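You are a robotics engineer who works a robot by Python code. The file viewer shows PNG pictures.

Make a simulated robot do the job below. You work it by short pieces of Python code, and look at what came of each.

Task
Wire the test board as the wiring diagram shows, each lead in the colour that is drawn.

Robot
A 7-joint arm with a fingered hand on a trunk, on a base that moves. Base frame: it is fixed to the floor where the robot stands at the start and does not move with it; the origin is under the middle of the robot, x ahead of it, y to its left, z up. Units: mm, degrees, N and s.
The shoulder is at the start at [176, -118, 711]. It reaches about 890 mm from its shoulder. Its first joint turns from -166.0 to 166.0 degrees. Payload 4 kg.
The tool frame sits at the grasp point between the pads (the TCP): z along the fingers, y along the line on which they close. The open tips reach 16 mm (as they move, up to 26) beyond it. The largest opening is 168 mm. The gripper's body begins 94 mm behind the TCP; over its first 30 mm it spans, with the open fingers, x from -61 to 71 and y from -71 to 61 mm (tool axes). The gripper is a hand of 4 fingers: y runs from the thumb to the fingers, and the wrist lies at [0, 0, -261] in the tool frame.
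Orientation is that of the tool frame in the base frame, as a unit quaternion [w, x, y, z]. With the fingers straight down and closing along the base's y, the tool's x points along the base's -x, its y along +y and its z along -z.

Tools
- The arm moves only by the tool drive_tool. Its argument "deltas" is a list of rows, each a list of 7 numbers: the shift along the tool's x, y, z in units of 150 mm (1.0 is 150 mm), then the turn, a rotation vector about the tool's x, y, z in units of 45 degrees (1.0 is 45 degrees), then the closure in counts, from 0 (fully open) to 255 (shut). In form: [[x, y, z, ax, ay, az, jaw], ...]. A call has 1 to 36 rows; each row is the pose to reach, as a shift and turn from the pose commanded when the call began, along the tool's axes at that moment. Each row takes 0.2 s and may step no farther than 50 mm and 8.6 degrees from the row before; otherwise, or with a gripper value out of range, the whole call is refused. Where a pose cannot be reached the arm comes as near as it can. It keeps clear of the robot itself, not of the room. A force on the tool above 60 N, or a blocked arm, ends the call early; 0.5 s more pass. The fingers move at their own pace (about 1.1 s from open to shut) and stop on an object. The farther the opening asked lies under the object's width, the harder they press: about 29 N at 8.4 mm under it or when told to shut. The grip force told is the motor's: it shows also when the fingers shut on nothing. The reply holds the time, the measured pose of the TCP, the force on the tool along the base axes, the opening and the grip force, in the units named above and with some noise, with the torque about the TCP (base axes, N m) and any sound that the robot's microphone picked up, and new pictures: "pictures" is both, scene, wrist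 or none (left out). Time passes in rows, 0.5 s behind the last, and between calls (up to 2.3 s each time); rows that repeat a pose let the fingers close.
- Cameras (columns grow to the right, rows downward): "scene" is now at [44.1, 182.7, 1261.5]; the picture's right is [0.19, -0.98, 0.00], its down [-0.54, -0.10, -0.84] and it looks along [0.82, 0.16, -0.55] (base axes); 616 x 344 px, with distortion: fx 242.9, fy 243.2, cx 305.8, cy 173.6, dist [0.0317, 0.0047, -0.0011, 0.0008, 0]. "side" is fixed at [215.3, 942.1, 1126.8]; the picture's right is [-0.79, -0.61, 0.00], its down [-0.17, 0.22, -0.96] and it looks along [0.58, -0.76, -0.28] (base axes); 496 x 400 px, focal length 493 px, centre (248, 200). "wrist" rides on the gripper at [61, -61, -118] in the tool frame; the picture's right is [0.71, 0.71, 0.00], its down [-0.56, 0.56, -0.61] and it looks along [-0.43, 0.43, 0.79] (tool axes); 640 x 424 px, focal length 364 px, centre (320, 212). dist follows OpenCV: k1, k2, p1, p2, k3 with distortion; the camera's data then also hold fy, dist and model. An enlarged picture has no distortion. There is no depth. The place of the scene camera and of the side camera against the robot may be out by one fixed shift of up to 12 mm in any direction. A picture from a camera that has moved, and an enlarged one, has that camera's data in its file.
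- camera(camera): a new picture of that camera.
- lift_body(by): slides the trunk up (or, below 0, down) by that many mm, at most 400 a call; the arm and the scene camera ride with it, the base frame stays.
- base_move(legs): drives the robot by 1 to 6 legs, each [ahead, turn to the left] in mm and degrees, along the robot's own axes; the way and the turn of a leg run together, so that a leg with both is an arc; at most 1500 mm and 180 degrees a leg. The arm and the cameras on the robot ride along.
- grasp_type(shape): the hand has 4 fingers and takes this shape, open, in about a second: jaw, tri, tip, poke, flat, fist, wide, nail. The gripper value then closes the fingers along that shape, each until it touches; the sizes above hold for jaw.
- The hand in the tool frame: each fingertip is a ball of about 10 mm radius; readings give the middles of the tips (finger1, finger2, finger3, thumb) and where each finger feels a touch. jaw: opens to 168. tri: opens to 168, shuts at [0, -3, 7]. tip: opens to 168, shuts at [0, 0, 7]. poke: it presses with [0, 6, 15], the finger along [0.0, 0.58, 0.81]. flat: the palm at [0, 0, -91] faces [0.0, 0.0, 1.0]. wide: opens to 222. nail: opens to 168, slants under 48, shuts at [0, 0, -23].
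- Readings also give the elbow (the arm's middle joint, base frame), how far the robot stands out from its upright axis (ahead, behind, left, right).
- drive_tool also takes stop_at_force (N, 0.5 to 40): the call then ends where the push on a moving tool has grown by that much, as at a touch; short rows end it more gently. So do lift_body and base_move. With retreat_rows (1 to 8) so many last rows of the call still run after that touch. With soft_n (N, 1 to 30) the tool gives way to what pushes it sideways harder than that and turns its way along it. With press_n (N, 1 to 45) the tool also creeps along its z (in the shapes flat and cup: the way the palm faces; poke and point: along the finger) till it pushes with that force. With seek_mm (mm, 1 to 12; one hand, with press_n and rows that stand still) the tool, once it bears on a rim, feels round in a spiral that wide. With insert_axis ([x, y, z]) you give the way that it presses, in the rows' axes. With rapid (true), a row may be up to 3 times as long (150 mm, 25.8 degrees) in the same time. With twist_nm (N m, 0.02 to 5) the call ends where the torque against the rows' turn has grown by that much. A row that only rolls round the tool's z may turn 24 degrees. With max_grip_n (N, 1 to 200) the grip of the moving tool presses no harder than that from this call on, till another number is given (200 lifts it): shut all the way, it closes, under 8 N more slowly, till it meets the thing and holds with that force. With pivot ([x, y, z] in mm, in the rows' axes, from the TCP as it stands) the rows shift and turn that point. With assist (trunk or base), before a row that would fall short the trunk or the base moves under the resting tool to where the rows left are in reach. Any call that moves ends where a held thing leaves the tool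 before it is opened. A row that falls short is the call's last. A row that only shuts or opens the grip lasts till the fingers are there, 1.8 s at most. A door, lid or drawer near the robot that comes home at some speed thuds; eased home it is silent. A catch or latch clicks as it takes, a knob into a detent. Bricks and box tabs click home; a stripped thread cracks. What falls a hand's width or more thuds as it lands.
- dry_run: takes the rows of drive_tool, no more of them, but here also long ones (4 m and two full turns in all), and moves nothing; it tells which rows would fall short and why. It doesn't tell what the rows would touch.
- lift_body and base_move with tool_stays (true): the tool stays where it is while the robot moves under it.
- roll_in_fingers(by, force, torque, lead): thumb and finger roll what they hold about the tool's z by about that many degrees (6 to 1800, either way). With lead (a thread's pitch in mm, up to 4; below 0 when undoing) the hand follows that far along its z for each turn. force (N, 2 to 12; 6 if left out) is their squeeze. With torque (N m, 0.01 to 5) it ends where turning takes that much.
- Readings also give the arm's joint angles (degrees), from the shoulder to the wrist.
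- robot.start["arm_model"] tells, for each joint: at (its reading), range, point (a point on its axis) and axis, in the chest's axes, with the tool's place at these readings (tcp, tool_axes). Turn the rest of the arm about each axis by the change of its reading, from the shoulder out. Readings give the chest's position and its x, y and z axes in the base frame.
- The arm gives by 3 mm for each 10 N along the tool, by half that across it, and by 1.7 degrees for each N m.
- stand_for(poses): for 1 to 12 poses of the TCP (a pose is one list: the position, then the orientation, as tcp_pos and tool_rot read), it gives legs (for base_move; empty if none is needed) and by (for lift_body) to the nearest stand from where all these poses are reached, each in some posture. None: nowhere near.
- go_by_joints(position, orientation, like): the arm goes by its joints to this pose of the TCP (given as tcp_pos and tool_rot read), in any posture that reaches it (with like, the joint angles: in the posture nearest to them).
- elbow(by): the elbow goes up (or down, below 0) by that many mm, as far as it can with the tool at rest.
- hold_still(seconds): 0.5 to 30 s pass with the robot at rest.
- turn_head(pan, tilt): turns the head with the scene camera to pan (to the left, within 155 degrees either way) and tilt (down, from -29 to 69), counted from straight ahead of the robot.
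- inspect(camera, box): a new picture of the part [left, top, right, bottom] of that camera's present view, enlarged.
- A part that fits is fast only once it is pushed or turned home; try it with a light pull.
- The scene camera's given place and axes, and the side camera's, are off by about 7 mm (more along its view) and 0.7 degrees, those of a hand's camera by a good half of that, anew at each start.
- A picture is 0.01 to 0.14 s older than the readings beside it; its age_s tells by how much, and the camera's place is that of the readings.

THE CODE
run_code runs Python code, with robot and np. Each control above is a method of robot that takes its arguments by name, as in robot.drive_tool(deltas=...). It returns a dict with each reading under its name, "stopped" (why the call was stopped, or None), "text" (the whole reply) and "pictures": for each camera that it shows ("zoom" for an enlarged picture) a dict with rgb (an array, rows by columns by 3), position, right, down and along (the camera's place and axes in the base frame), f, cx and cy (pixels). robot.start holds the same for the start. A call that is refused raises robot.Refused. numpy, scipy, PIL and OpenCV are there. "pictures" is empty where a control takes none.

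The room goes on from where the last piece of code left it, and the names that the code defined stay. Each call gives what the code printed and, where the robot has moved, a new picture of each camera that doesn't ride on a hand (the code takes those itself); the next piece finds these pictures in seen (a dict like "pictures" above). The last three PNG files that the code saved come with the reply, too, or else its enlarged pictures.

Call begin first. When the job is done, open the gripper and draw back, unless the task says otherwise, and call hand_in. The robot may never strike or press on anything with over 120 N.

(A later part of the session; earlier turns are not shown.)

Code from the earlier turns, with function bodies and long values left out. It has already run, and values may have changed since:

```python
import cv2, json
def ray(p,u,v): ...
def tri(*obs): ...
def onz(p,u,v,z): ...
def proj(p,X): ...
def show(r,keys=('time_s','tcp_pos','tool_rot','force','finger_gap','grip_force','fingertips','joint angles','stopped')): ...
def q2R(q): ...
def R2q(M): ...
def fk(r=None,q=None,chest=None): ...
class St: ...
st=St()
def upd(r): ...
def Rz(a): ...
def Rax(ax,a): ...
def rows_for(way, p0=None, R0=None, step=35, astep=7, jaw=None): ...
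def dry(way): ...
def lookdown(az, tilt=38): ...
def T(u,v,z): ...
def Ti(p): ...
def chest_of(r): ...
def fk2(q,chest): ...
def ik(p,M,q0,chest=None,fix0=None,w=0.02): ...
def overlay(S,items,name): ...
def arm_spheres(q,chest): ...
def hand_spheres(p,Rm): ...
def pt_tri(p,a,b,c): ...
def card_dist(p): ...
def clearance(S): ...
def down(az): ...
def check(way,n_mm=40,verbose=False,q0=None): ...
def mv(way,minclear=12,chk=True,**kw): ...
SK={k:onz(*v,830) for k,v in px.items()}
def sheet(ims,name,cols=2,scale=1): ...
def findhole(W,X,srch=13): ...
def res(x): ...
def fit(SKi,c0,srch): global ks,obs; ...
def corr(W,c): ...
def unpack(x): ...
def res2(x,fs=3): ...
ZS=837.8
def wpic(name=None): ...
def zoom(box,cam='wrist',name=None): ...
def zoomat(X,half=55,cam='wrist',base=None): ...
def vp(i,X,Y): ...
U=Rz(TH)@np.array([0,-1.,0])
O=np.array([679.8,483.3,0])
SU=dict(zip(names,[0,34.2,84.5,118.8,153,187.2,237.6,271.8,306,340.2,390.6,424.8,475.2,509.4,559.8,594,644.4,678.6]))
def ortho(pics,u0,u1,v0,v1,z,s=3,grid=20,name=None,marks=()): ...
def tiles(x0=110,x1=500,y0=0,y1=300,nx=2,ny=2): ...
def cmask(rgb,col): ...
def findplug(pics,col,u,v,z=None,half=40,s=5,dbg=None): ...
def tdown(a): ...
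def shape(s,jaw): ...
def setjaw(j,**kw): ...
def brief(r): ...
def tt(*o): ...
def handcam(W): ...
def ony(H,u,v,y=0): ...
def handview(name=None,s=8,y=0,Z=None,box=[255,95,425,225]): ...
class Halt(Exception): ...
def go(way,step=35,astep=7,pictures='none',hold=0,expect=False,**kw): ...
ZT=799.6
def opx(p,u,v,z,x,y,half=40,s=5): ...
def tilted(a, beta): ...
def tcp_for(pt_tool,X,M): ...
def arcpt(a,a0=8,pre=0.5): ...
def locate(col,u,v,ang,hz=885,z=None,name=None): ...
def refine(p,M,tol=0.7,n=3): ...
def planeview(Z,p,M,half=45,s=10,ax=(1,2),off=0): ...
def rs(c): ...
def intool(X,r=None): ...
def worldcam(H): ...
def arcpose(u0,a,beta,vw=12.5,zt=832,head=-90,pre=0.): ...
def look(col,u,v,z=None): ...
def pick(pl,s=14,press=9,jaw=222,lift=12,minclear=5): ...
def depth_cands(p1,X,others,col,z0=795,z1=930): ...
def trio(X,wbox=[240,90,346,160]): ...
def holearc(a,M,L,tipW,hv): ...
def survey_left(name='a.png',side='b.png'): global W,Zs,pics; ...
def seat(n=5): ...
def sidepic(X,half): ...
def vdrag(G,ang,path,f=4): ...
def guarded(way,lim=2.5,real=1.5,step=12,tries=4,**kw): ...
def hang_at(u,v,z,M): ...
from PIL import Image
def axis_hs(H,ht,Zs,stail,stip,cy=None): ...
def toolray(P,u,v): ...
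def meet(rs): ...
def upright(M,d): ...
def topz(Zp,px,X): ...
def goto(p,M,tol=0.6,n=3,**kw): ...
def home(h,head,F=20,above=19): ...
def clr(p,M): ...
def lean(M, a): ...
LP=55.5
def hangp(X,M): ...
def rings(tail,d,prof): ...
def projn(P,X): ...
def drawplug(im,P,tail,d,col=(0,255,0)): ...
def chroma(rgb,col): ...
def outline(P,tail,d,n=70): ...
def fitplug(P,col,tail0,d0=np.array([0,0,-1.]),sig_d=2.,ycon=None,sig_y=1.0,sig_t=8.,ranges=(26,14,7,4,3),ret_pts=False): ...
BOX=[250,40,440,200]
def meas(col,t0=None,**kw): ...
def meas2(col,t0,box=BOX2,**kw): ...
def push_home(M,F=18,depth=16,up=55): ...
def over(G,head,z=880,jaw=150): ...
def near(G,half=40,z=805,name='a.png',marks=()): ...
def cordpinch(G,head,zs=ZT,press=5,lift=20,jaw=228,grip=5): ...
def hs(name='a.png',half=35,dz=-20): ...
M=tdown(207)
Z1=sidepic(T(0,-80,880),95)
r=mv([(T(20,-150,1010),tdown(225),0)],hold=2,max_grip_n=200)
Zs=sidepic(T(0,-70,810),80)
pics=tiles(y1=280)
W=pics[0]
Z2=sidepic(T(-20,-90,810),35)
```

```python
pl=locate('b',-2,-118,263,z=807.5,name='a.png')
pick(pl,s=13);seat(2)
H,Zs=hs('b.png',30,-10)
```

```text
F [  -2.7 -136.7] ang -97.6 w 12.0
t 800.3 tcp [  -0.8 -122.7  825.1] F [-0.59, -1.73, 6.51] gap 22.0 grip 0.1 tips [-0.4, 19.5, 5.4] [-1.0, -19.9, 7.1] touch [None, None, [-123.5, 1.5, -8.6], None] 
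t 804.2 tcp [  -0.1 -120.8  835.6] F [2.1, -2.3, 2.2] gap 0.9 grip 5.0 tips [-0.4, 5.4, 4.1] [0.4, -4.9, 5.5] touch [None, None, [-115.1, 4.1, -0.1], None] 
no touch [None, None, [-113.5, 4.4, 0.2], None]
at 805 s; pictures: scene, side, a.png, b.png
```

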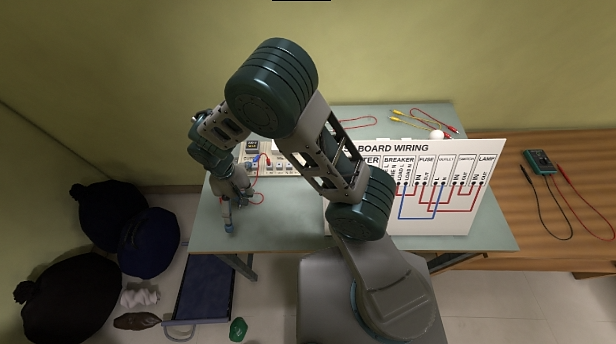

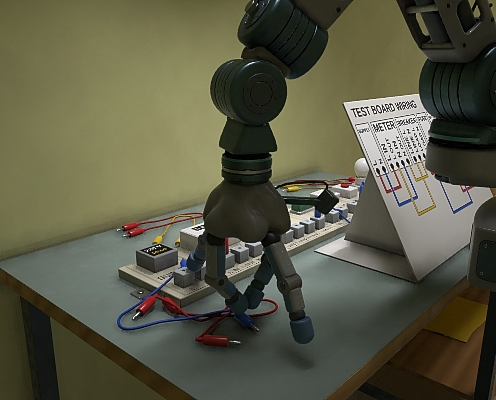

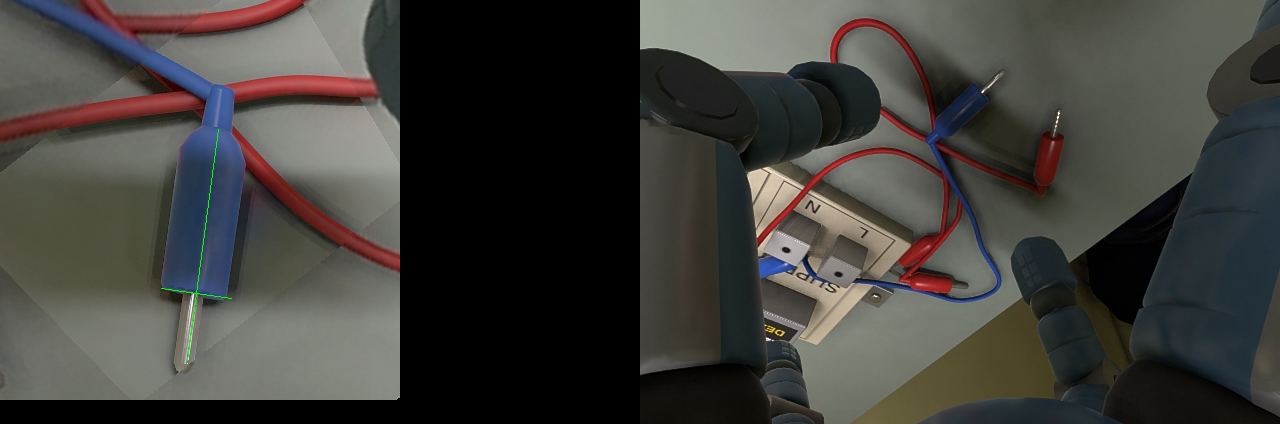

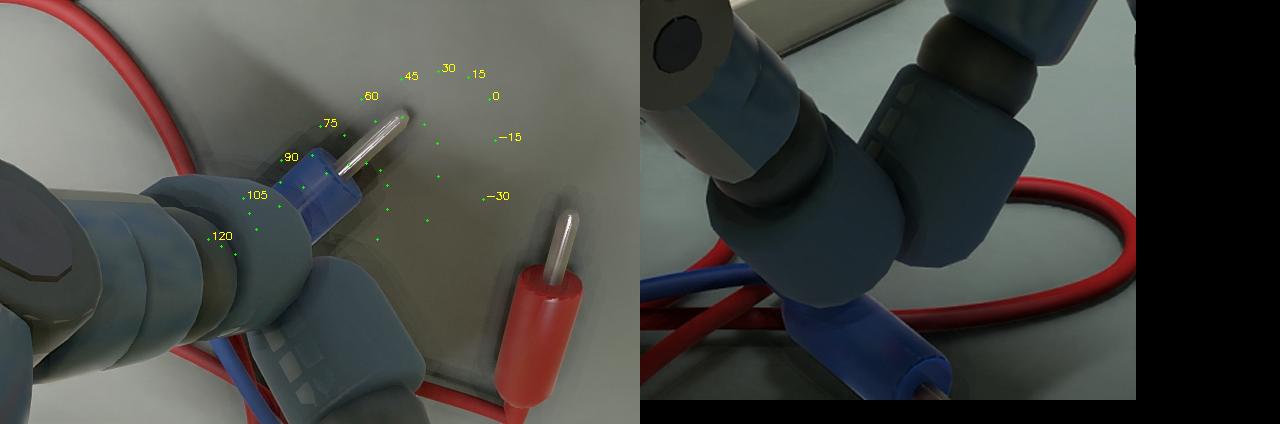

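```python
setjaw(222,max_grip_n=200,n=2);go([(st.p+[0,0,45],None)],step=12)
BOXES=[(-30.5,708,-30.5,118,812),(-7,41,60,107,843),(87,182,55,113,847),(252,322,68,102,872),(381,433,73,97,840),(466,514,61,109,843),(557,590,60,110,850),(636,688,59,111,905),(-53,-30,30,56,807),(262,705,-240,-45,802.5)]
BOXES+=[(u-10.5,u+10.5,-10.5,10.5,838) for u in SU.values()]
FULL={'MLI','BON','ON'}
def hmap(u,v,r=12):
    B=BOXES+[(SU[k]-6,SU[k]+6,-6,6,880) for k in FULL];h=ZT if (u>-138-r and v>-262-r) else 0
    for a,b,c,d,z in B:
        e=np.hypot(max(a-u,0,u-b),max(c-v,0,v-d))
        if e<r: h=max(h,z-(r-np.sqrt(r*r-e*e)))
    return h
def outer(p,M):
    # room under the outer fingertips: parked, half, squeezed (front, rear)
    out=[]
    for s in(1,-1):
        o=[]
        for x,z in((124,-13),(113,-4),(98,5)):
            t=Ti(p+M@np.array([s*x,0,z]));o.append(int(round(t[2]-11-hmap(t[0],t[1]))))
        out.append(o)
    return out
for h in(263,275,283,288): print(h,outer(T(-1,-124,818),tdown(h)))
pl=look('b',-2,-118,z=807.5)
```

```text
263 [[20, 11, 2], [-17, -27, -10]]
275 [[20, 11, 2], [-18, -27, -10]]
283 [[20, 11, 2], [8, -1, -10]]
288 [[20, 11, 2], [12, 0, -10]]
F [   0.1 -105.6] ang 82.7 w 12.1
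at 807 s; pictures: scene, side, 983_zoom.png
```

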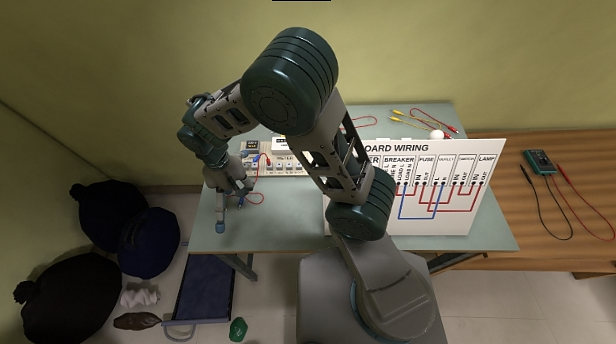

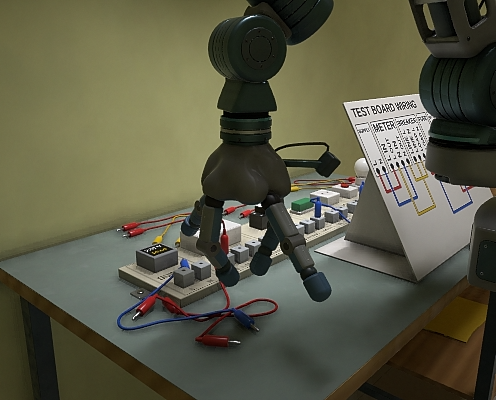

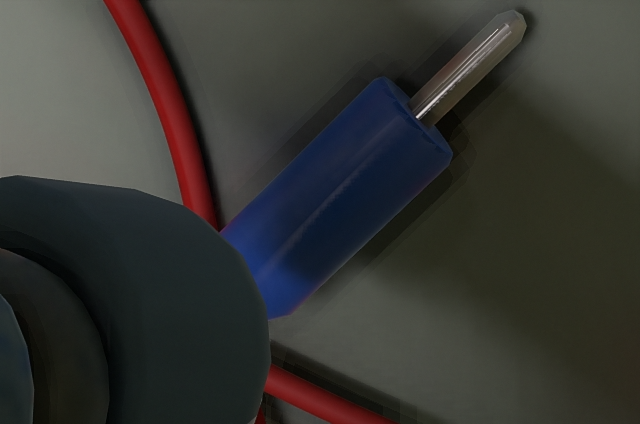

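```python
def pickG(G,head,press=9,jaw=220,lift=15,zs=ZT,grip=5):
    M=tdown(head);z1=zs+28.5;o=outer(T(*G,zs+18.3),M);assert min(o[0][0],o[1][0])>=3,o
    mv([(T(*G,max(z1+18,min(st.p[2],z1+60))),M,jaw)],hold=1,max_grip_n=200,minclear=5)
    guarded([(T(*G,z1),M,jaw)],step=6,minclear=5);refine(T(*G,z1),M,0.9,2)
    r=go([(T(*G,zs+10),M)],step=4,stop_at_force=2.5,expect=True)
    r=setjaw(jaw,press_n=press,n=5);brief(r)
    r=setjaw(255,press_n=press,max_grip_n=grip,n=8);brief(r)
    r=go([(st.p+[0,0,lift+3],None)],step=6,hold=1);brief(r);print(r['fingertips'])
pickG(np.array([-0.9,-122.8]),284,jaw=216);seat(1)
H,Zs=hs('b.png',30,-10)
```

```text
t 814.6 tcp [  -0.4 -123.9  819.2] F [-0.3, -0.58, 6.15] gap 24.7 grip 0.1 tips [-0.1, 21.8, 7.5] [0.0, -21.6, 7.0] touch None 
t 817.5 tcp [  -0.8 -122.3  818.3] F [-0.44, -3.56, 8.89] gap 7.0 grip 5.0 tips [0.3, 5.5, 7.0] [-0.2, -19.4, 7.3] touch [None, [-0.2, -1.2, 9.0], [-112.8, -0.1, 4.3], [-1.0, -14.0, 10.5]] 
t 818.7 tcp [  -1.3 -121.4  833.6] F [-0.1, 0.3, -0.4] gap 6.3 grip 5.4 tips [0.3, 5.5, 7.0] [-0.2, -19.4, 7.3] touch [None, [-0.3, -0.3, 8.9], None, [-1.0, -13.1, 10.0]] 
[[101.2, 0.8, 2.3], [0.3, 5.5, 7.0], [-111.8, 0.9, -3.4], [-0.2, -19.4, 7.3]]
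contact [-0.5 -6.5  9.9] tips [ 0.  -6.9  7.2] rel [-0.6  0.5  2.8] grip 5.6 F [0.43, -0.03, -0.03]
at 819 s; pictures: scene, side, b.png
```

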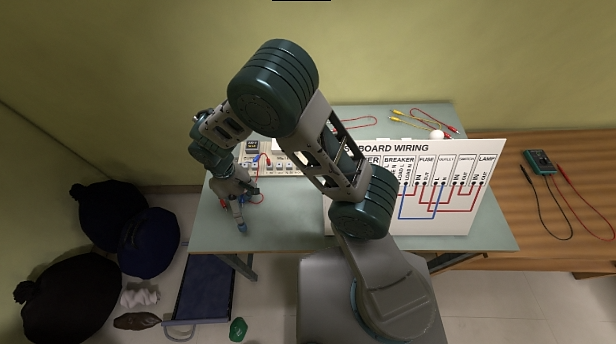

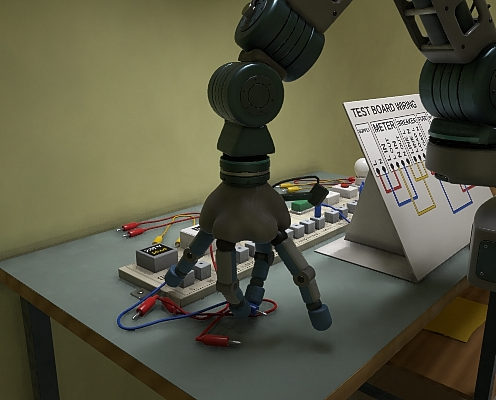

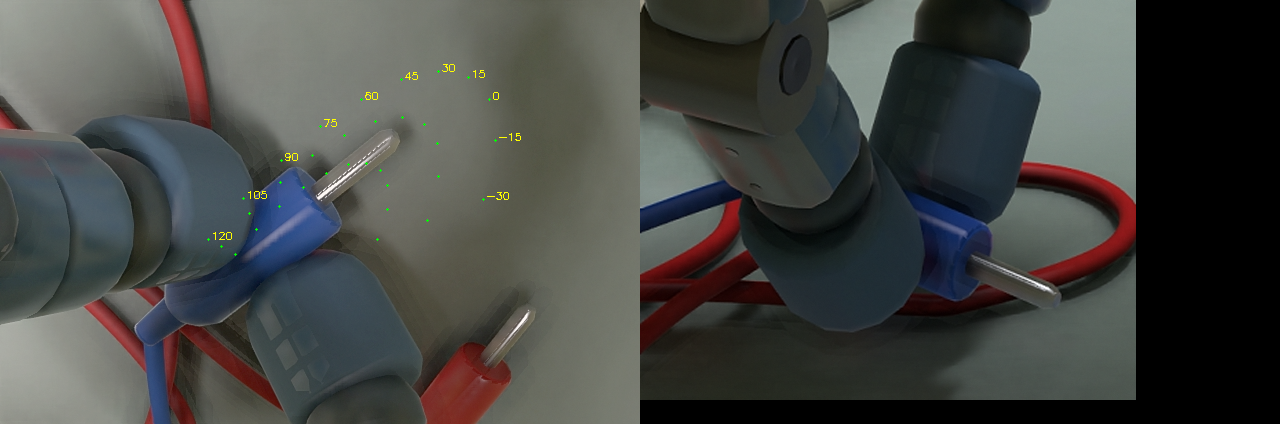

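```python
tl=np.array([-27,-6.5,10.]);M=tdown(345);pT=tcp_for(tl,T(-17,90,870),M)
w=[(T(-10,-120,870),tdown(284)),(T(-50,-50,885),tdown(290)),(T(-50,60,890),tdown(305)),(T(-40,85,890),M),(pT,M)]
print(check(w),Ti(pT),outer(pT-[0,0,19],M))
r=mv(w[:2],step=9);brief(r);assert r['finger_gap']>3
r=mv(w[2:],step=9,astep=5,hold=1);brief(r)
H,im=handview(box=[215,70,430,290]);sheet([im,sidepic(T(-30,50,830),70)],'a.png')
```

```text
{'clear': (61, 'link0-card'), 'err': np.float64(0.0), 'lim': 34, 'q': [-13.0, -33.0, 46.0, 76.0, -0.0, 59.0, -119.0]} [  7.4  76.7 880. ] [[22, 10, -1], [63, 54, 45]]
t 822.7 tcp [-51.1 -51.5 884.9] F [-0.1, -0.2, 0.5] gap 6.3 grip 5.0 tips [0.3, 5.5, 7.0] [-0.2, -19.4, 7.3] touch [None, [-0.1, -1.1, 9.4], None, [-0.4, -12.0, 9.2]] 
t 828.7 tcp [  8.6  75.2 881.3] F [0.5, -1.3, 0.0] gap 6.3 grip 4.6 tips [0.3, 5.5, 7.0] [-0.2, -19.4, 7.3] touch [None, [-0.1, -1.6, 9.1], None, [-1.1, -12.2, 9.4]]
at 829 s; pictures: scene, side, a.png
```

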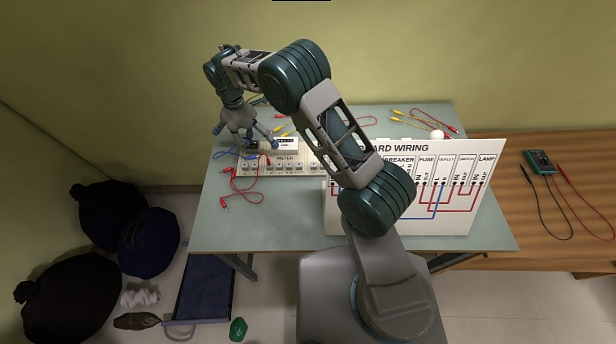

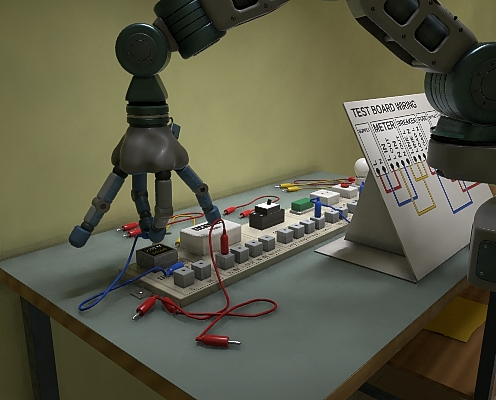

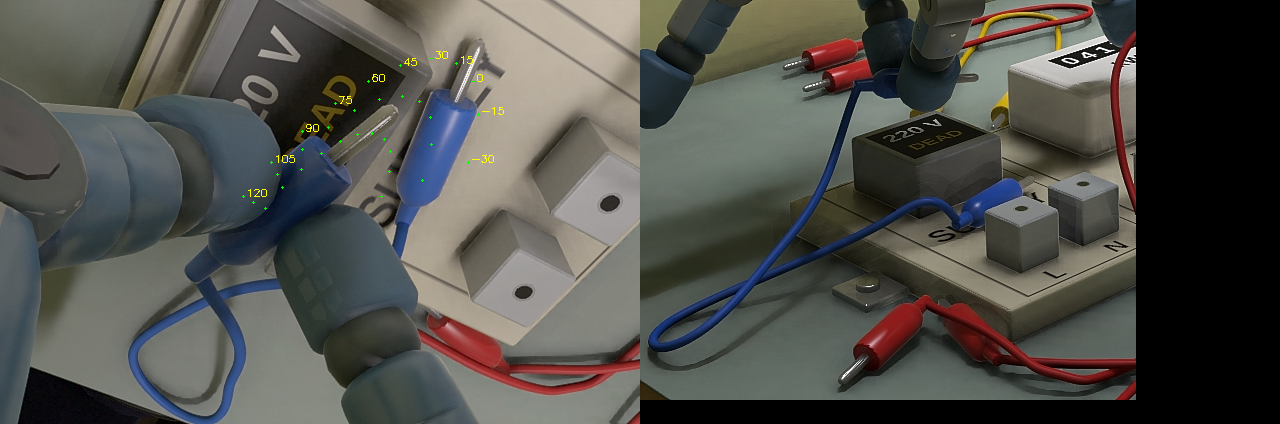

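```python
p=tcp_for(tl,T(-15,88,858),M);goto(p,M,1,1)
r=go([(p-[0,0,12],M)],step=1.5,stop_at_force=2.2,expect=True);brief(r)
r=setjaw(216,max_grip_n=200,n=2);go([(st.p+[0,0,40],M,216),(T(0,50,925),tdown(330),150)],step=12,hold=2)
pics=tiles(x0=150,x1=470,y0=20,y1=260);W=pics[0];ortho(pics,-110,90,-20,130,835,s=4.5,name='a.png',grid=10)
Zs=sidepic(T(-10,50,835),42);Image.fromarray(Zs['rgb']).resize((868,700),Image.LANCZOS).save('b.png')
```

```text
t 832.3 tcp [  9.9  73.5 859.8] F [-0.1, -0.1, 0.8] gap 6.3 grip 5.5 tips [0.3, 5.5, 7.0] [-0.2, -19.4, 7.3] touch [None, [1.1, -1.1, 8.3], None, [-1.0, -12.7, 10.4]]
at 836 s; pictures: scene, side, a.png, b.png
```

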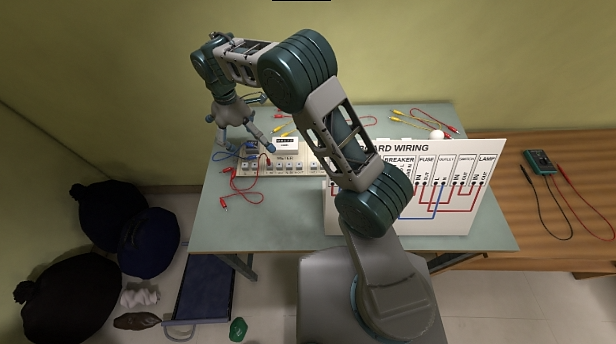

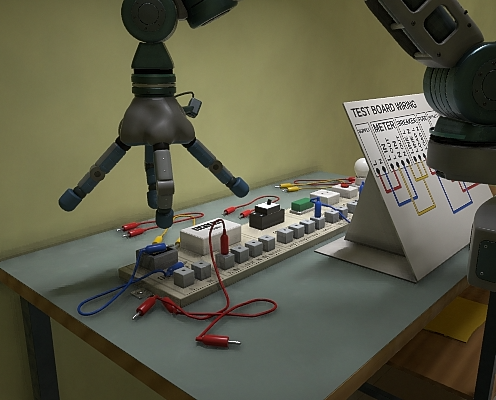

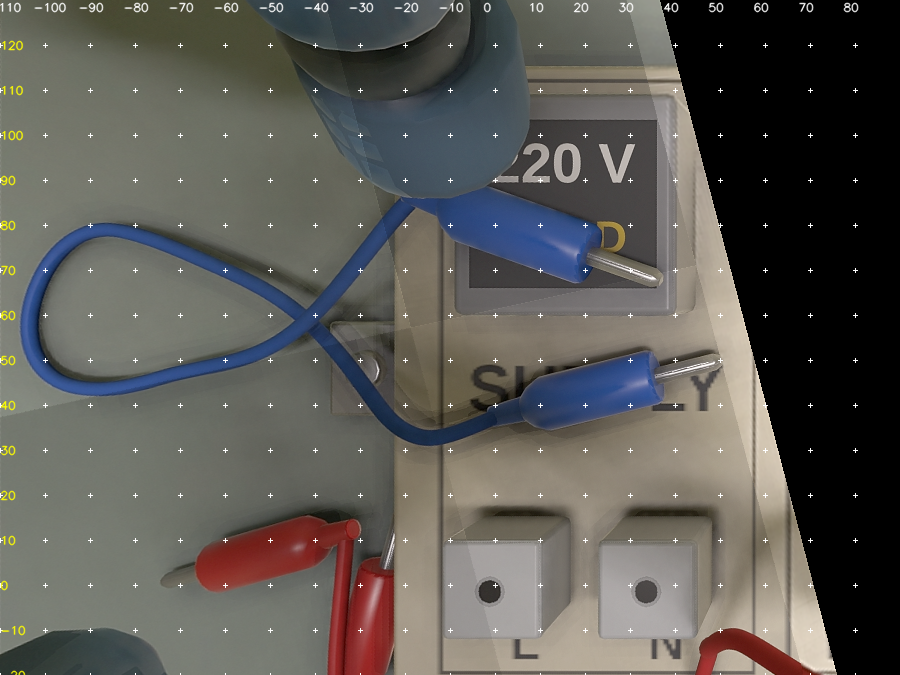

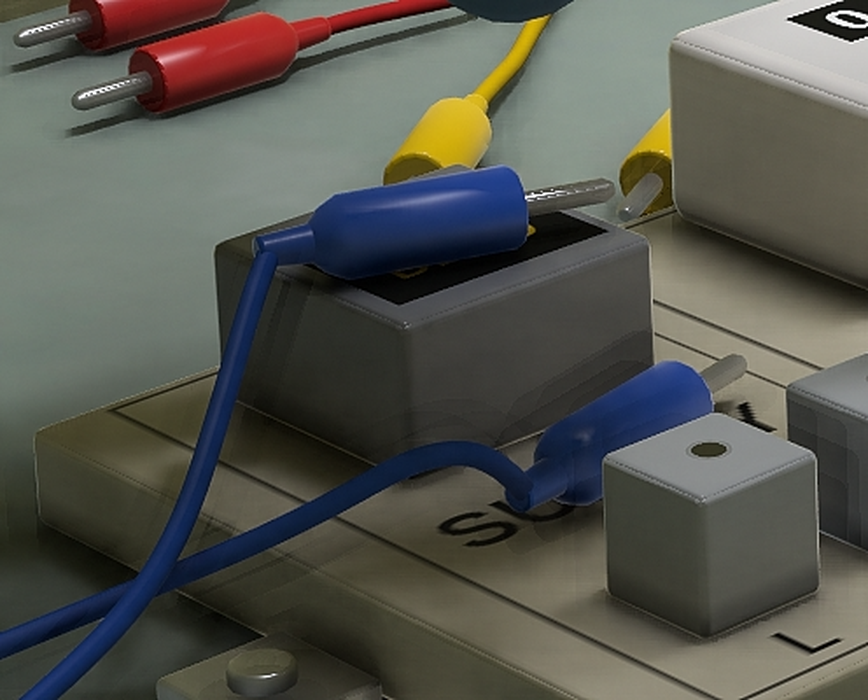

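```python
def trace(pts,zref,col,views,z0=798,z1=880):
    for g in pts: print(g,depth_cands(W,T(*g,zref),views,col,z0,z1))
trace([(-19,85),(-23,80),(-27,75),(-31,70),(-36,64),(-46,55)],835,'b',[Zs])
print();trace([(2,37.5),(-3,35.5),(-9,33.5),(-14,33),(-20,35),(-26,42),(-32,50)],835,'b',[Zs])
```

```text
(-19, 85) [[-36.1, 88.0, 800.5], [-20.2, 85.2, 832.5], [-15.9, 84.5, 841.2], [-11.3, 83.7, 850.5]]
(-23, 80) [[-39.1, 81.9, 803.8], [-27.1, 80.5, 827.0], [-20.3, 79.7, 840.2], [-13.8, 78.9, 852.8]]
(-27, 75) [[-40.4, 75.9, 810.0], [-34.9, 75.5, 820.2], [-33.6, 75.4, 822.8], [-25.0, 74.9, 838.8], [-16.4, 74.3, 854.8]]
(-31, 70) [[-33.2, 70.0, 831.0], [-18.9, 69.8, 856.8]]
(-36, 64) [[-36.1, 64.0, 834.8], [-21.9, 64.4, 859.2]]
(-46, 55) [[-43.8, 55.2, 838.5], [-28.2, 56.8, 863.2]]

(2, 37.5) [[-3.0, 35.6, 822.2]]
(-3, 35.5) [[-7.4, 33.8, 824.5]]
(-9, 33.5) [[-11.3, 32.6, 829.8]]
(-14, 33) [[-15.3, 32.5, 832.2], [-1.1, 37.7, 862.2]]
(-20, 35) [[-20.8, 34.8, 833.5], [-5.1, 39.8, 864.8]]
(-26, 42) [[-29.2, 41.2, 829.0], [-11.7, 45.4, 862.0], [-8.6, 46.2, 867.8]]
(-32, 50) [[-38.7, 48.9, 823.0], [-17.7, 52.2, 860.5], [-14.6, 52.7, 866.0]]
at 836 s; pictures: none, as the robot has not moved
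```

```python
def sep(): f=st.r['fingertips'];return round(f[1][1]-f[3][1],1)
def airpinch(P,head,jaw=230,M=None,grip=15,show=True):
    M=tdown(head) if M is None else M;p=tcp_for([0,0,7.5],T(*P),M);o=outer(p,M);print('outer',o);assert min(o[0][0],o[1][0])>=3
    mv([(p+[0,0,max(35,min(60,st.p[2]-p[2]))],M,jaw)],hold=1,max_grip_n=200,minclear=5)
    guarded([(p+[0,0,1],M,jaw)],step=6,minclear=5);refine(p,M,0.9,2);brief(st.r)
    Z=zoom([235,110,405,260]) if show else None
    r=setjaw(255,max_grip_n=5,n=6);brief(r);print('sep',sep());return Z
Z0=airpinch((-23,77,839.5),5)
if sep()>16.5:
    go([(st.p+[0,0,10]-8*U,None)],step=5);setjaw(255,max_grip_n=14,n=2);print(sep())
    go([(T(-50,75,905),None)],step=8,hold=3);brief(st.r)
H,im=handview(box=[230,70,430,250]);sheet([Z0,im,sidepic(st.p-[0,0,35],45)],'a.png')
```

```text
outer [[2, -7, 19], [49, 40, 31]]
Traceback (most recent call last):
  File "code162", line 9, in <module>
    Z0=airpinch((-23,77,839.5),5)
  File "code162", line 4, in airpinch
    M=tdown(head) if M is None else M;p=tcp_for([0,0,7.5],T(*P),M);o=outer(p,M);print('outer',o);assert min(o[0][0],o[1][0])>=3
                                                                                                        ^^^^^^^^^^^^^^^^^^^^^^^
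AssertionError
at 836 s; pictures: none, as the robot has not moved
```

```python
Z0=airpinch((-23,77,839.5),5,M=tilted(5,-11))
if sep()>16.5:
    go([(st.p+[0,0,10]-8*U,None)],step=5);setjaw(255,max_grip_n=14,n=2);print(sep())
    go([(T(-50,75,905),tdown(0))],step=8,hold=3);brief(st.r)
H,im=handview(box=[230,70,430,250]);sheet([Z0,im,sidepic(st.p-[0,0,35],45)],'a.png')
```

```text
outer [[25, 14, 38], [25, 19, 13]]
t 842.1 tcp [-22.9  76.5 847.8] F [0.1, 0.1, -0.1] gap 15.3 grip 0.1 tips [-0.1, 16.7, 6.9] [0.4, -17.6, 6.7] touch None 
t 844.2 tcp [-23.   76.4 847.8] F [-0.1, -0.04, 0.24] gap 0.0 grip 5.4 tips [-1.4, 10.7, 8.4] [0.2, -8.7, 9.7] touch None 
sep 19.4
18.7
t 848.3 tcp [-51.4  75.8 905.3] F [-0.04, 0.08, 0.12] gap 0.0 grip 14.6 tips [-0.1, 9.8, 9.4] [-0.5, -8.0, 9.6] touch None
at 849 s; pictures: scene, side, a.png
```

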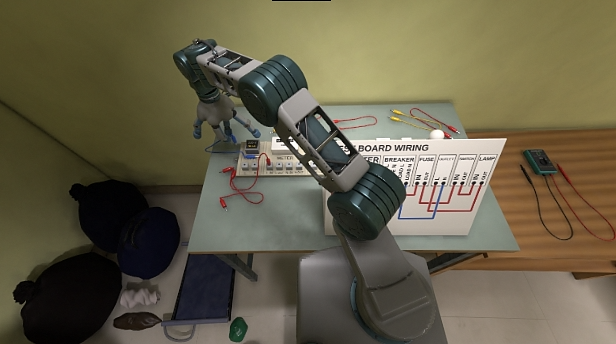

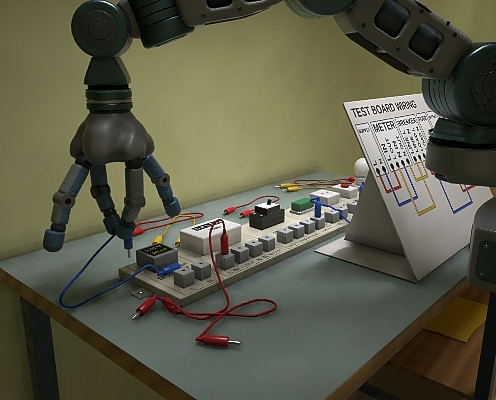

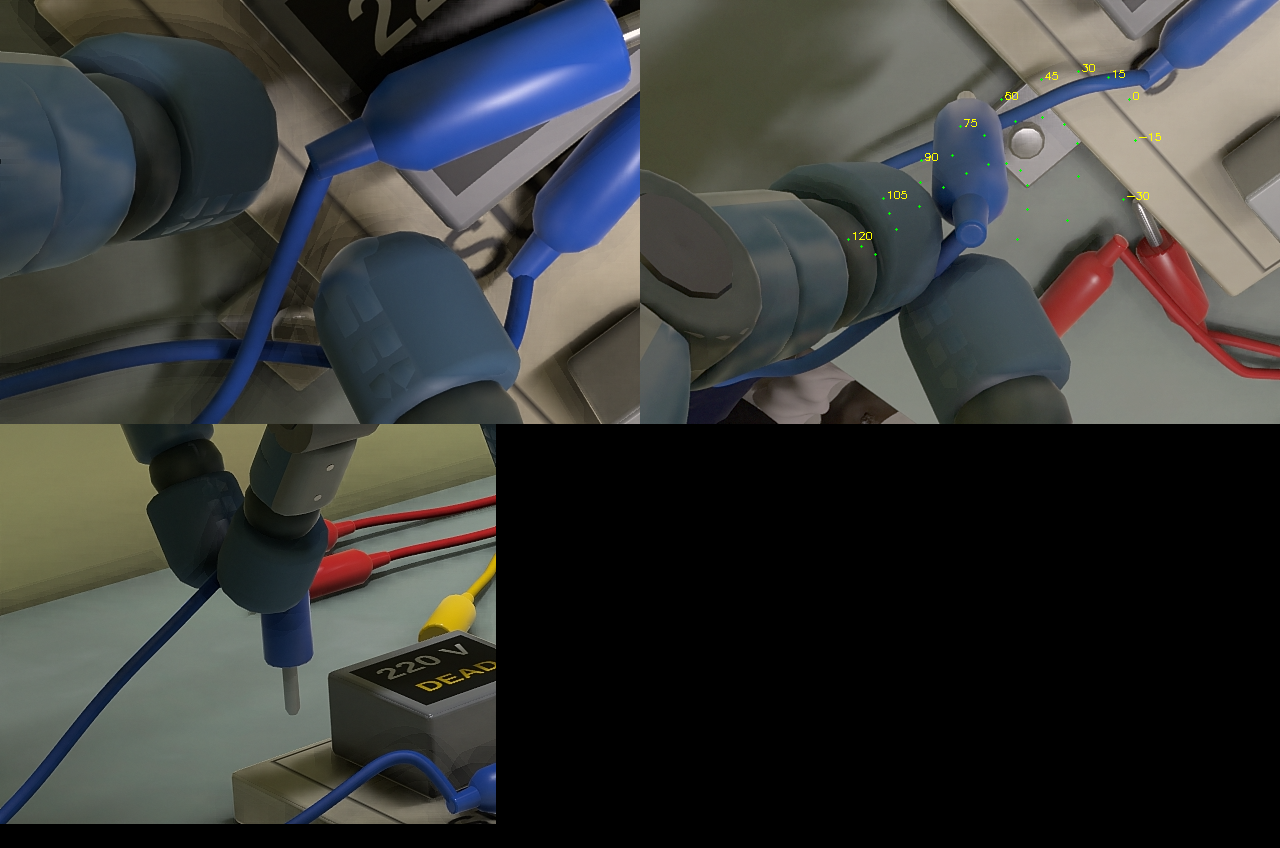

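```python
for P_,M_ in [((-100,75,1100),tilted(330,25)),((-110,80,1170),tilted(320,40)),((-130,80,1200),tilted(320,50)),((-100,85,1220),tilted(320,55))]:
    print(P_,check([(T(-70,75,1000),tilted(345,10)),(T(*P_),M_)]))
r=mv([(T(-70,75,1000),tilted(345,10)),(T(-100,75,1100),tilted(330,25))],step=12,hold=1);brief(r);print(sep())
Image.fromarray(sidepic(T(-50,60,930),140)['rgb']).resize((868,700),Image.LANCZOS).save('a.png')
```

```text
(-100, 75, 1100) {'clear': (64, 'link0-card'), 'err': np.float64(0.0), 'lim': 45, 'q': [-19.0, -30.0, 27.0, 66.0, -10.0, 62.0, -91.0]}
(-110, 80, 1170) {'clear': (63, 'link0-card'), 'err': np.float64(0.0), 'lim': 45, 'q': [-18.0, -37.0, 15.0, 77.0, 4.0, 48.0, -90.0]}
(-130, 80, 1200) {'clear': (62, 'link0-card'), 'err': np.float64(0.0), 'lim': 45, 'q': [-17.0, -40.0, 12.0, 82.0, 7.0, 37.0, -89.0]}
(-100, 85, 1220) {'clear': (60, 'link0-card'), 'err': np.float64(0.0), 'lim': 45, 'q': [-13.0, -43.0, 5.0, 89.0, 5.0, 30.0, -89.0]}
t 852.6 tcp [-101.3   73.7 1099.4] F [0.7, 0.4, 0.2] gap 0.0 grip 14.0 tips [0.2, 8.7, 9.0] [0.0, -8.4, 7.5] touch None 
17.1
at 853 s; pictures: scene, side, a.png
```

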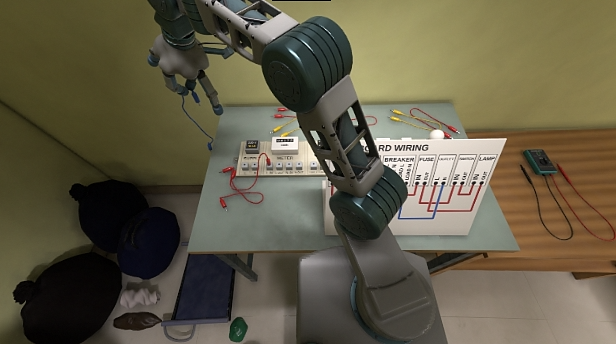

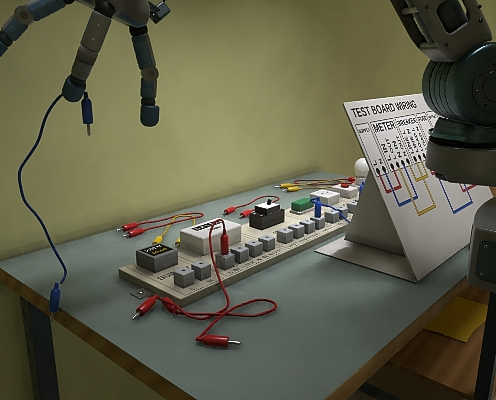

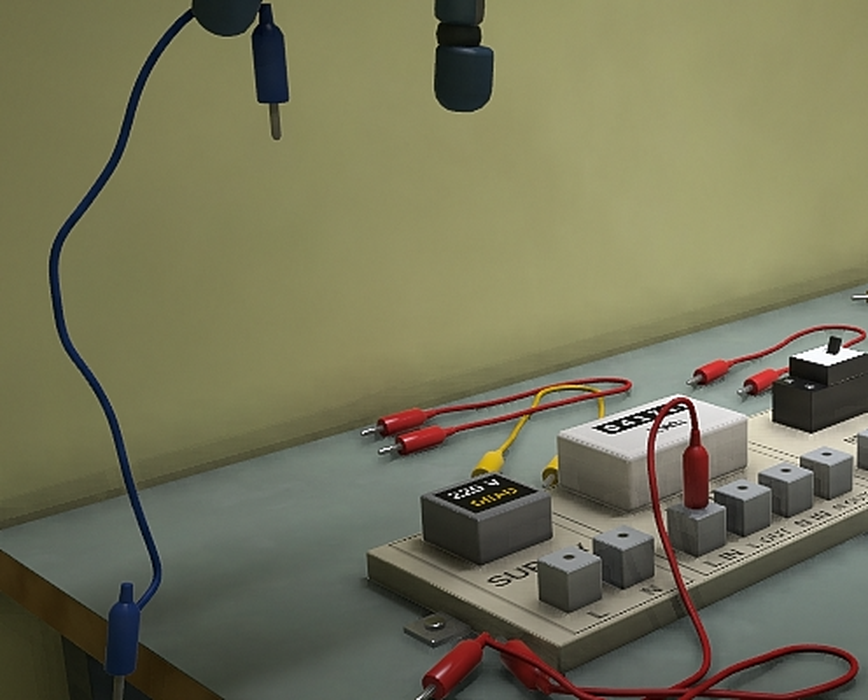

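```python
r=mv([(T(-100,75,1150),tilted(330,25))],step=12,hold=1);upd(robot.hold_still(seconds=2))
Zs=sidepic(T(-120,80,900),90);Zc=zoomat(T(-120,80,900),60,'scene');sheet([Zs,Zc],'a.png')
print(Zc['rgb'].shape)
```

```text
(346, 616, 3)
at 859 s; pictures: scene, side, a.png
```

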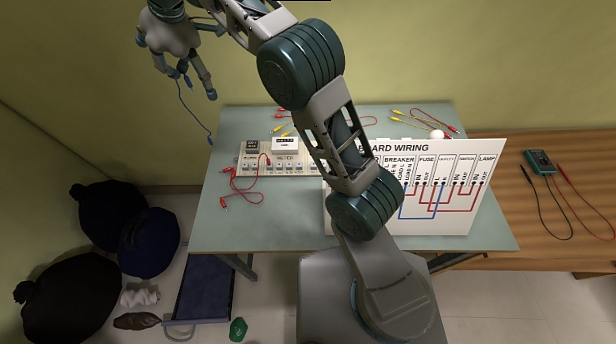

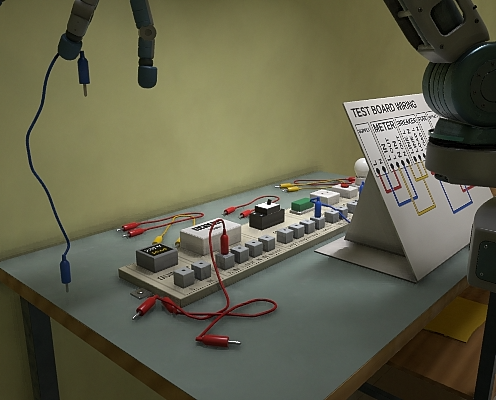

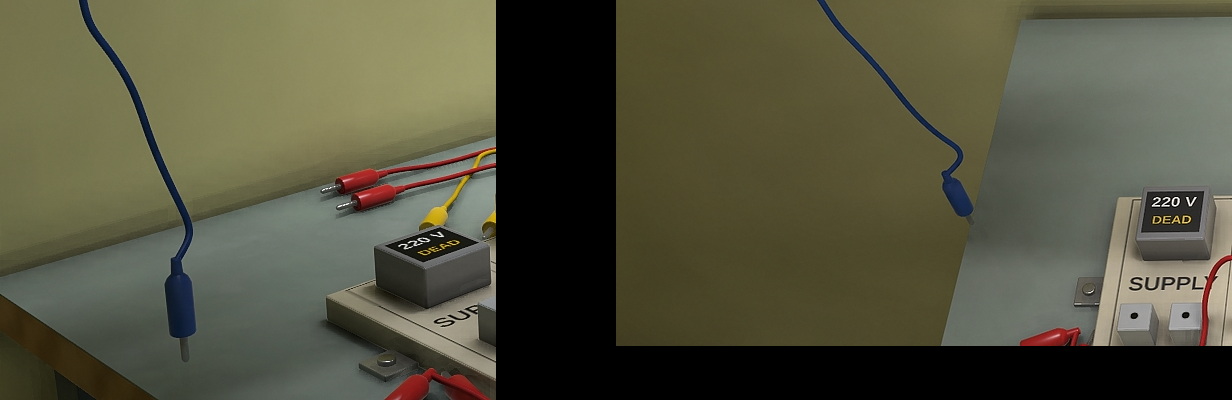

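```python
X,e=tri((Zs,185,361),(Zc,356,224));print(Ti(X),e);off=Ti(X)-Ti(st.p);print(off)
M=tilted(330,25);q=np.array([-116,90,ZT])-off
w=[(T(q[0],q[1],q[2]+12),M),(T(q[0],q[1],q[2]-3),M),(T(q[0]+45,q[1],q[2]-35),tilted(335,20)),(T(q[0]+100,q[1]-5,q[2]-90),tilted(345,10))]
print(q,check(w));mv(w[:1],step=6,hold=4);mv(w[1:],step=9,hold=1)
Image.fromarray(sidepic(T(-30,70,900),120)['rgb']).resize((868,700),Image.LANCZOS).save('a.png');print(Ti(st.p))
```

```text
[-122.   109.1  811.3] [0.8, 0.8]
[ -21.2   33.1 -338.3]
[ -94.8   56.9 1137.9] {'clear': (60, 'link0-card'), 'err': np.float64(0.0), 'lim': 45, 'q': [-11.0, -33.0, 24.0, 78.0, -15.0, 69.0, -107.0]}
[   2.7   51.1 1046.7]
at 865 s; pictures: scene, side, a.png
```

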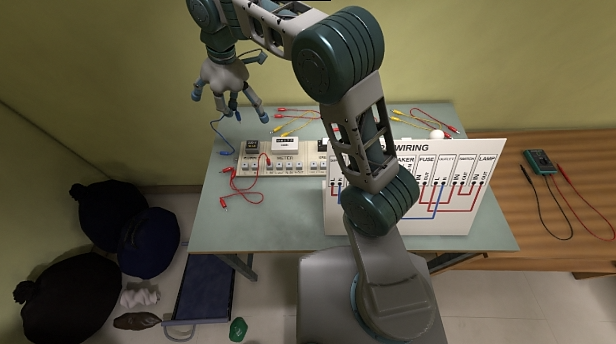

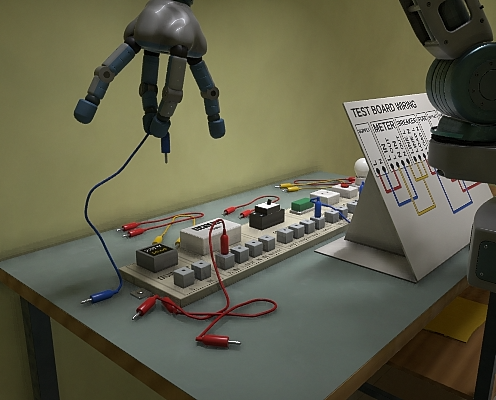

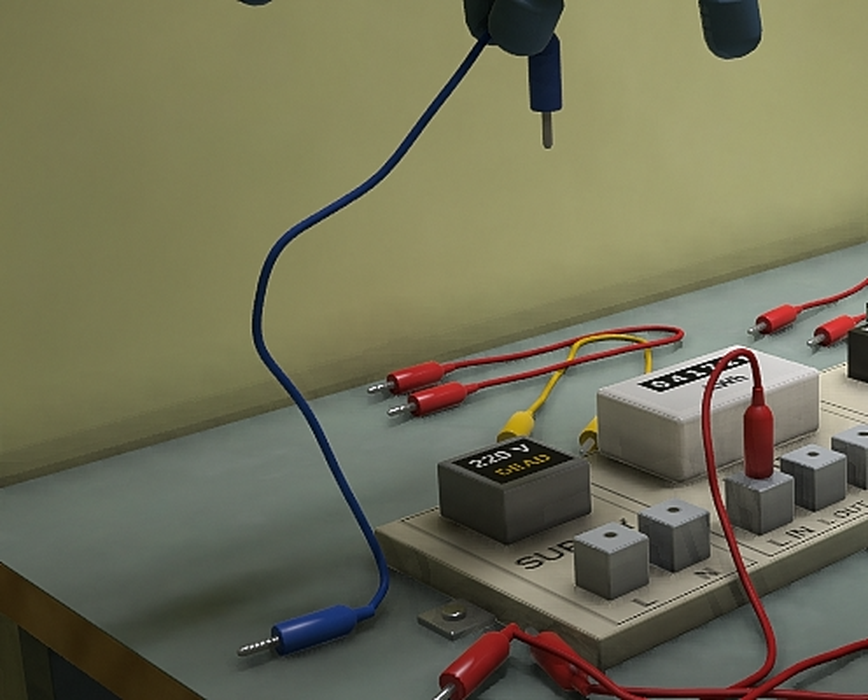

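```python
def ymid(): f=st.r['fingertips'];return (f[1][1]+f[3][1])/2
tailT=ony(H,331,234,0.9);print(tailT)
def aim(col,h,name=None):
    global tailT
    Z=zoom(BOX);Hw=worldcam(handcam(Z));im=np.clip((Z['rgb']/255.)**0.7*255,0,255).astype(np.uint8)
    t,d,inf=fitplug(Hw,col,st.p+st.R@tailT,ycon=ymid()+0.3,sig_y=1.5);tailT=intool(t)
    c=findhole(Hw,h,srch=30);h2=None if c is None else onz(Hw,*c,ZS)
    print('tail',tailT,'dir',Ti(O+d)[:2].round(3).tolist(),'tip',Ti(t+d*LP),inf['n'],inf['med'],'hole',None if h2 is None else Ti(h2))
    o=drawplug(im,Hw,t,d)
    if c is not None: cv2.circle(o,(int(c[0]),int(c[1])),2,(255,0,0),-1)
    return t+d*LP,h2,o
M=tdown(340);h=SK['MNI'];p=hangp(h+[0,0,20],M)
w=[(T(80,45,1010),M),(T(140,25,970),M),(p,M)];print(check(w),outer(p-[0,0,45],M))
mv(w,step=12,hold=5)
tip,h2,o=aim('b',h);sheet([o,sidepic(T(50,30,860),100)],'a.png')
```

```text
[11.8  0.9 10.9]
{'clear': (57, 'link0-card'), 'err': np.float64(0.0), 'lim': 34, 'q': [1.0, -45.0, 17.0, 113.0, -0.0, 50.0, -116.0]} [[71, 61, 51], [69, 60, 51]]
tail [13.6  0.4  8.6] dir [-0.001, 0.029] tip [156.4   1.8 861.4] 68 0.13 hole [152.4   0.8 837.8]
at 870 s; pictures: scene, side, a.png
```

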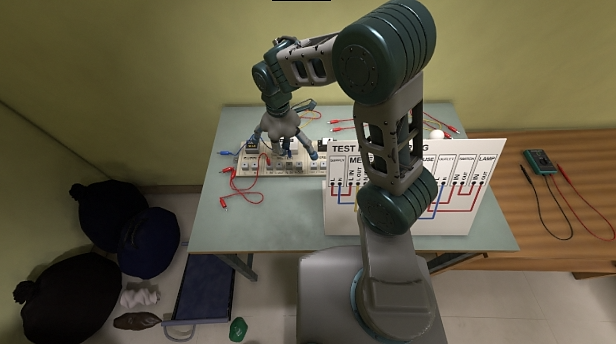

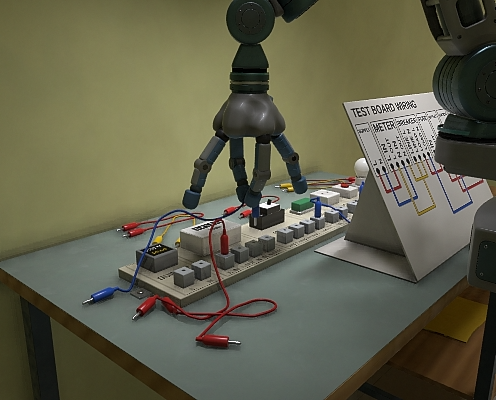

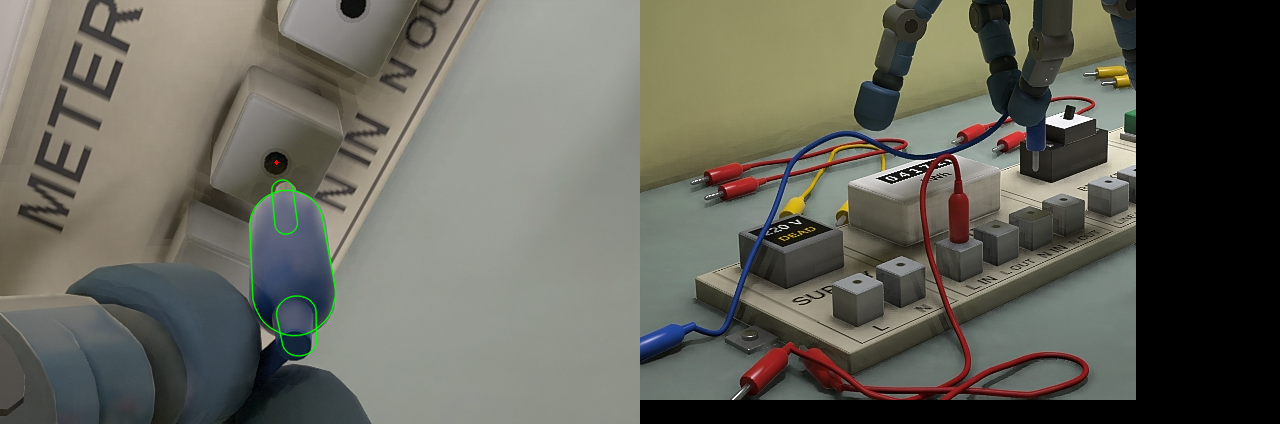

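```python
def sink(col,h,M,tip,zend=881,F=4.5):
    goto(st.p+(h+[0,0,4]-tip),M,step=5);upd(robot.hold_still(seconds=0.8))
    tip,_,o1=aim(col,h);e=h-tip;e[2]=0;p=st.p+e
    if np.linalg.norm(e)>0.6: goto(p,M)
    r=go([(p-[0,0,10],M)],step=1.2,hold=1);brief(r)
    Z1=zoom(BOX);xh=M[:,0].copy();xh[2]=0
    p2=p+xh*max(0,tailT[0]-10.5);p2[2]=zend
    r=go([(p2,M)],step=1.3,hold=2,stop_at_force=F,expect=True);brief(r);print(r['stopped'])
    return [o1,Z1,zoom(BOX)]
hM=h2;ims=sink('b',hM,M,tip);Zs=sidepic(hM+[0,0,30],25);sheet(ims+[Zs],'a.png')
```

```text
tail [13.5  0.4  8.7] dir [0.002, 0.031] tip [151.2   1.  840.9] 68 0.14 hole [152.1  -0.2 837.8]
t 879.9 tcp [138.5   2.7 895.6] F [-1.0, 0.7, -0.5] gap 0.0 grip 14.3 tips [0.2, 8.7, 9.0] [0.0, -8.4, 7.5] touch None 
t 882.9 tcp [142.6   2.8 879.9] F [0.5, -0.12, 2.67] gap 0.0 grip 14.3 tips [0.2, 8.7, 9.0] [-0.1, -7.7, 8.6] touch [None, [4.0, 2.9, 9.1], None, [5.5, -1.9, 8.8]] 
None
at 883 s; pictures: scene, side, a.png
```

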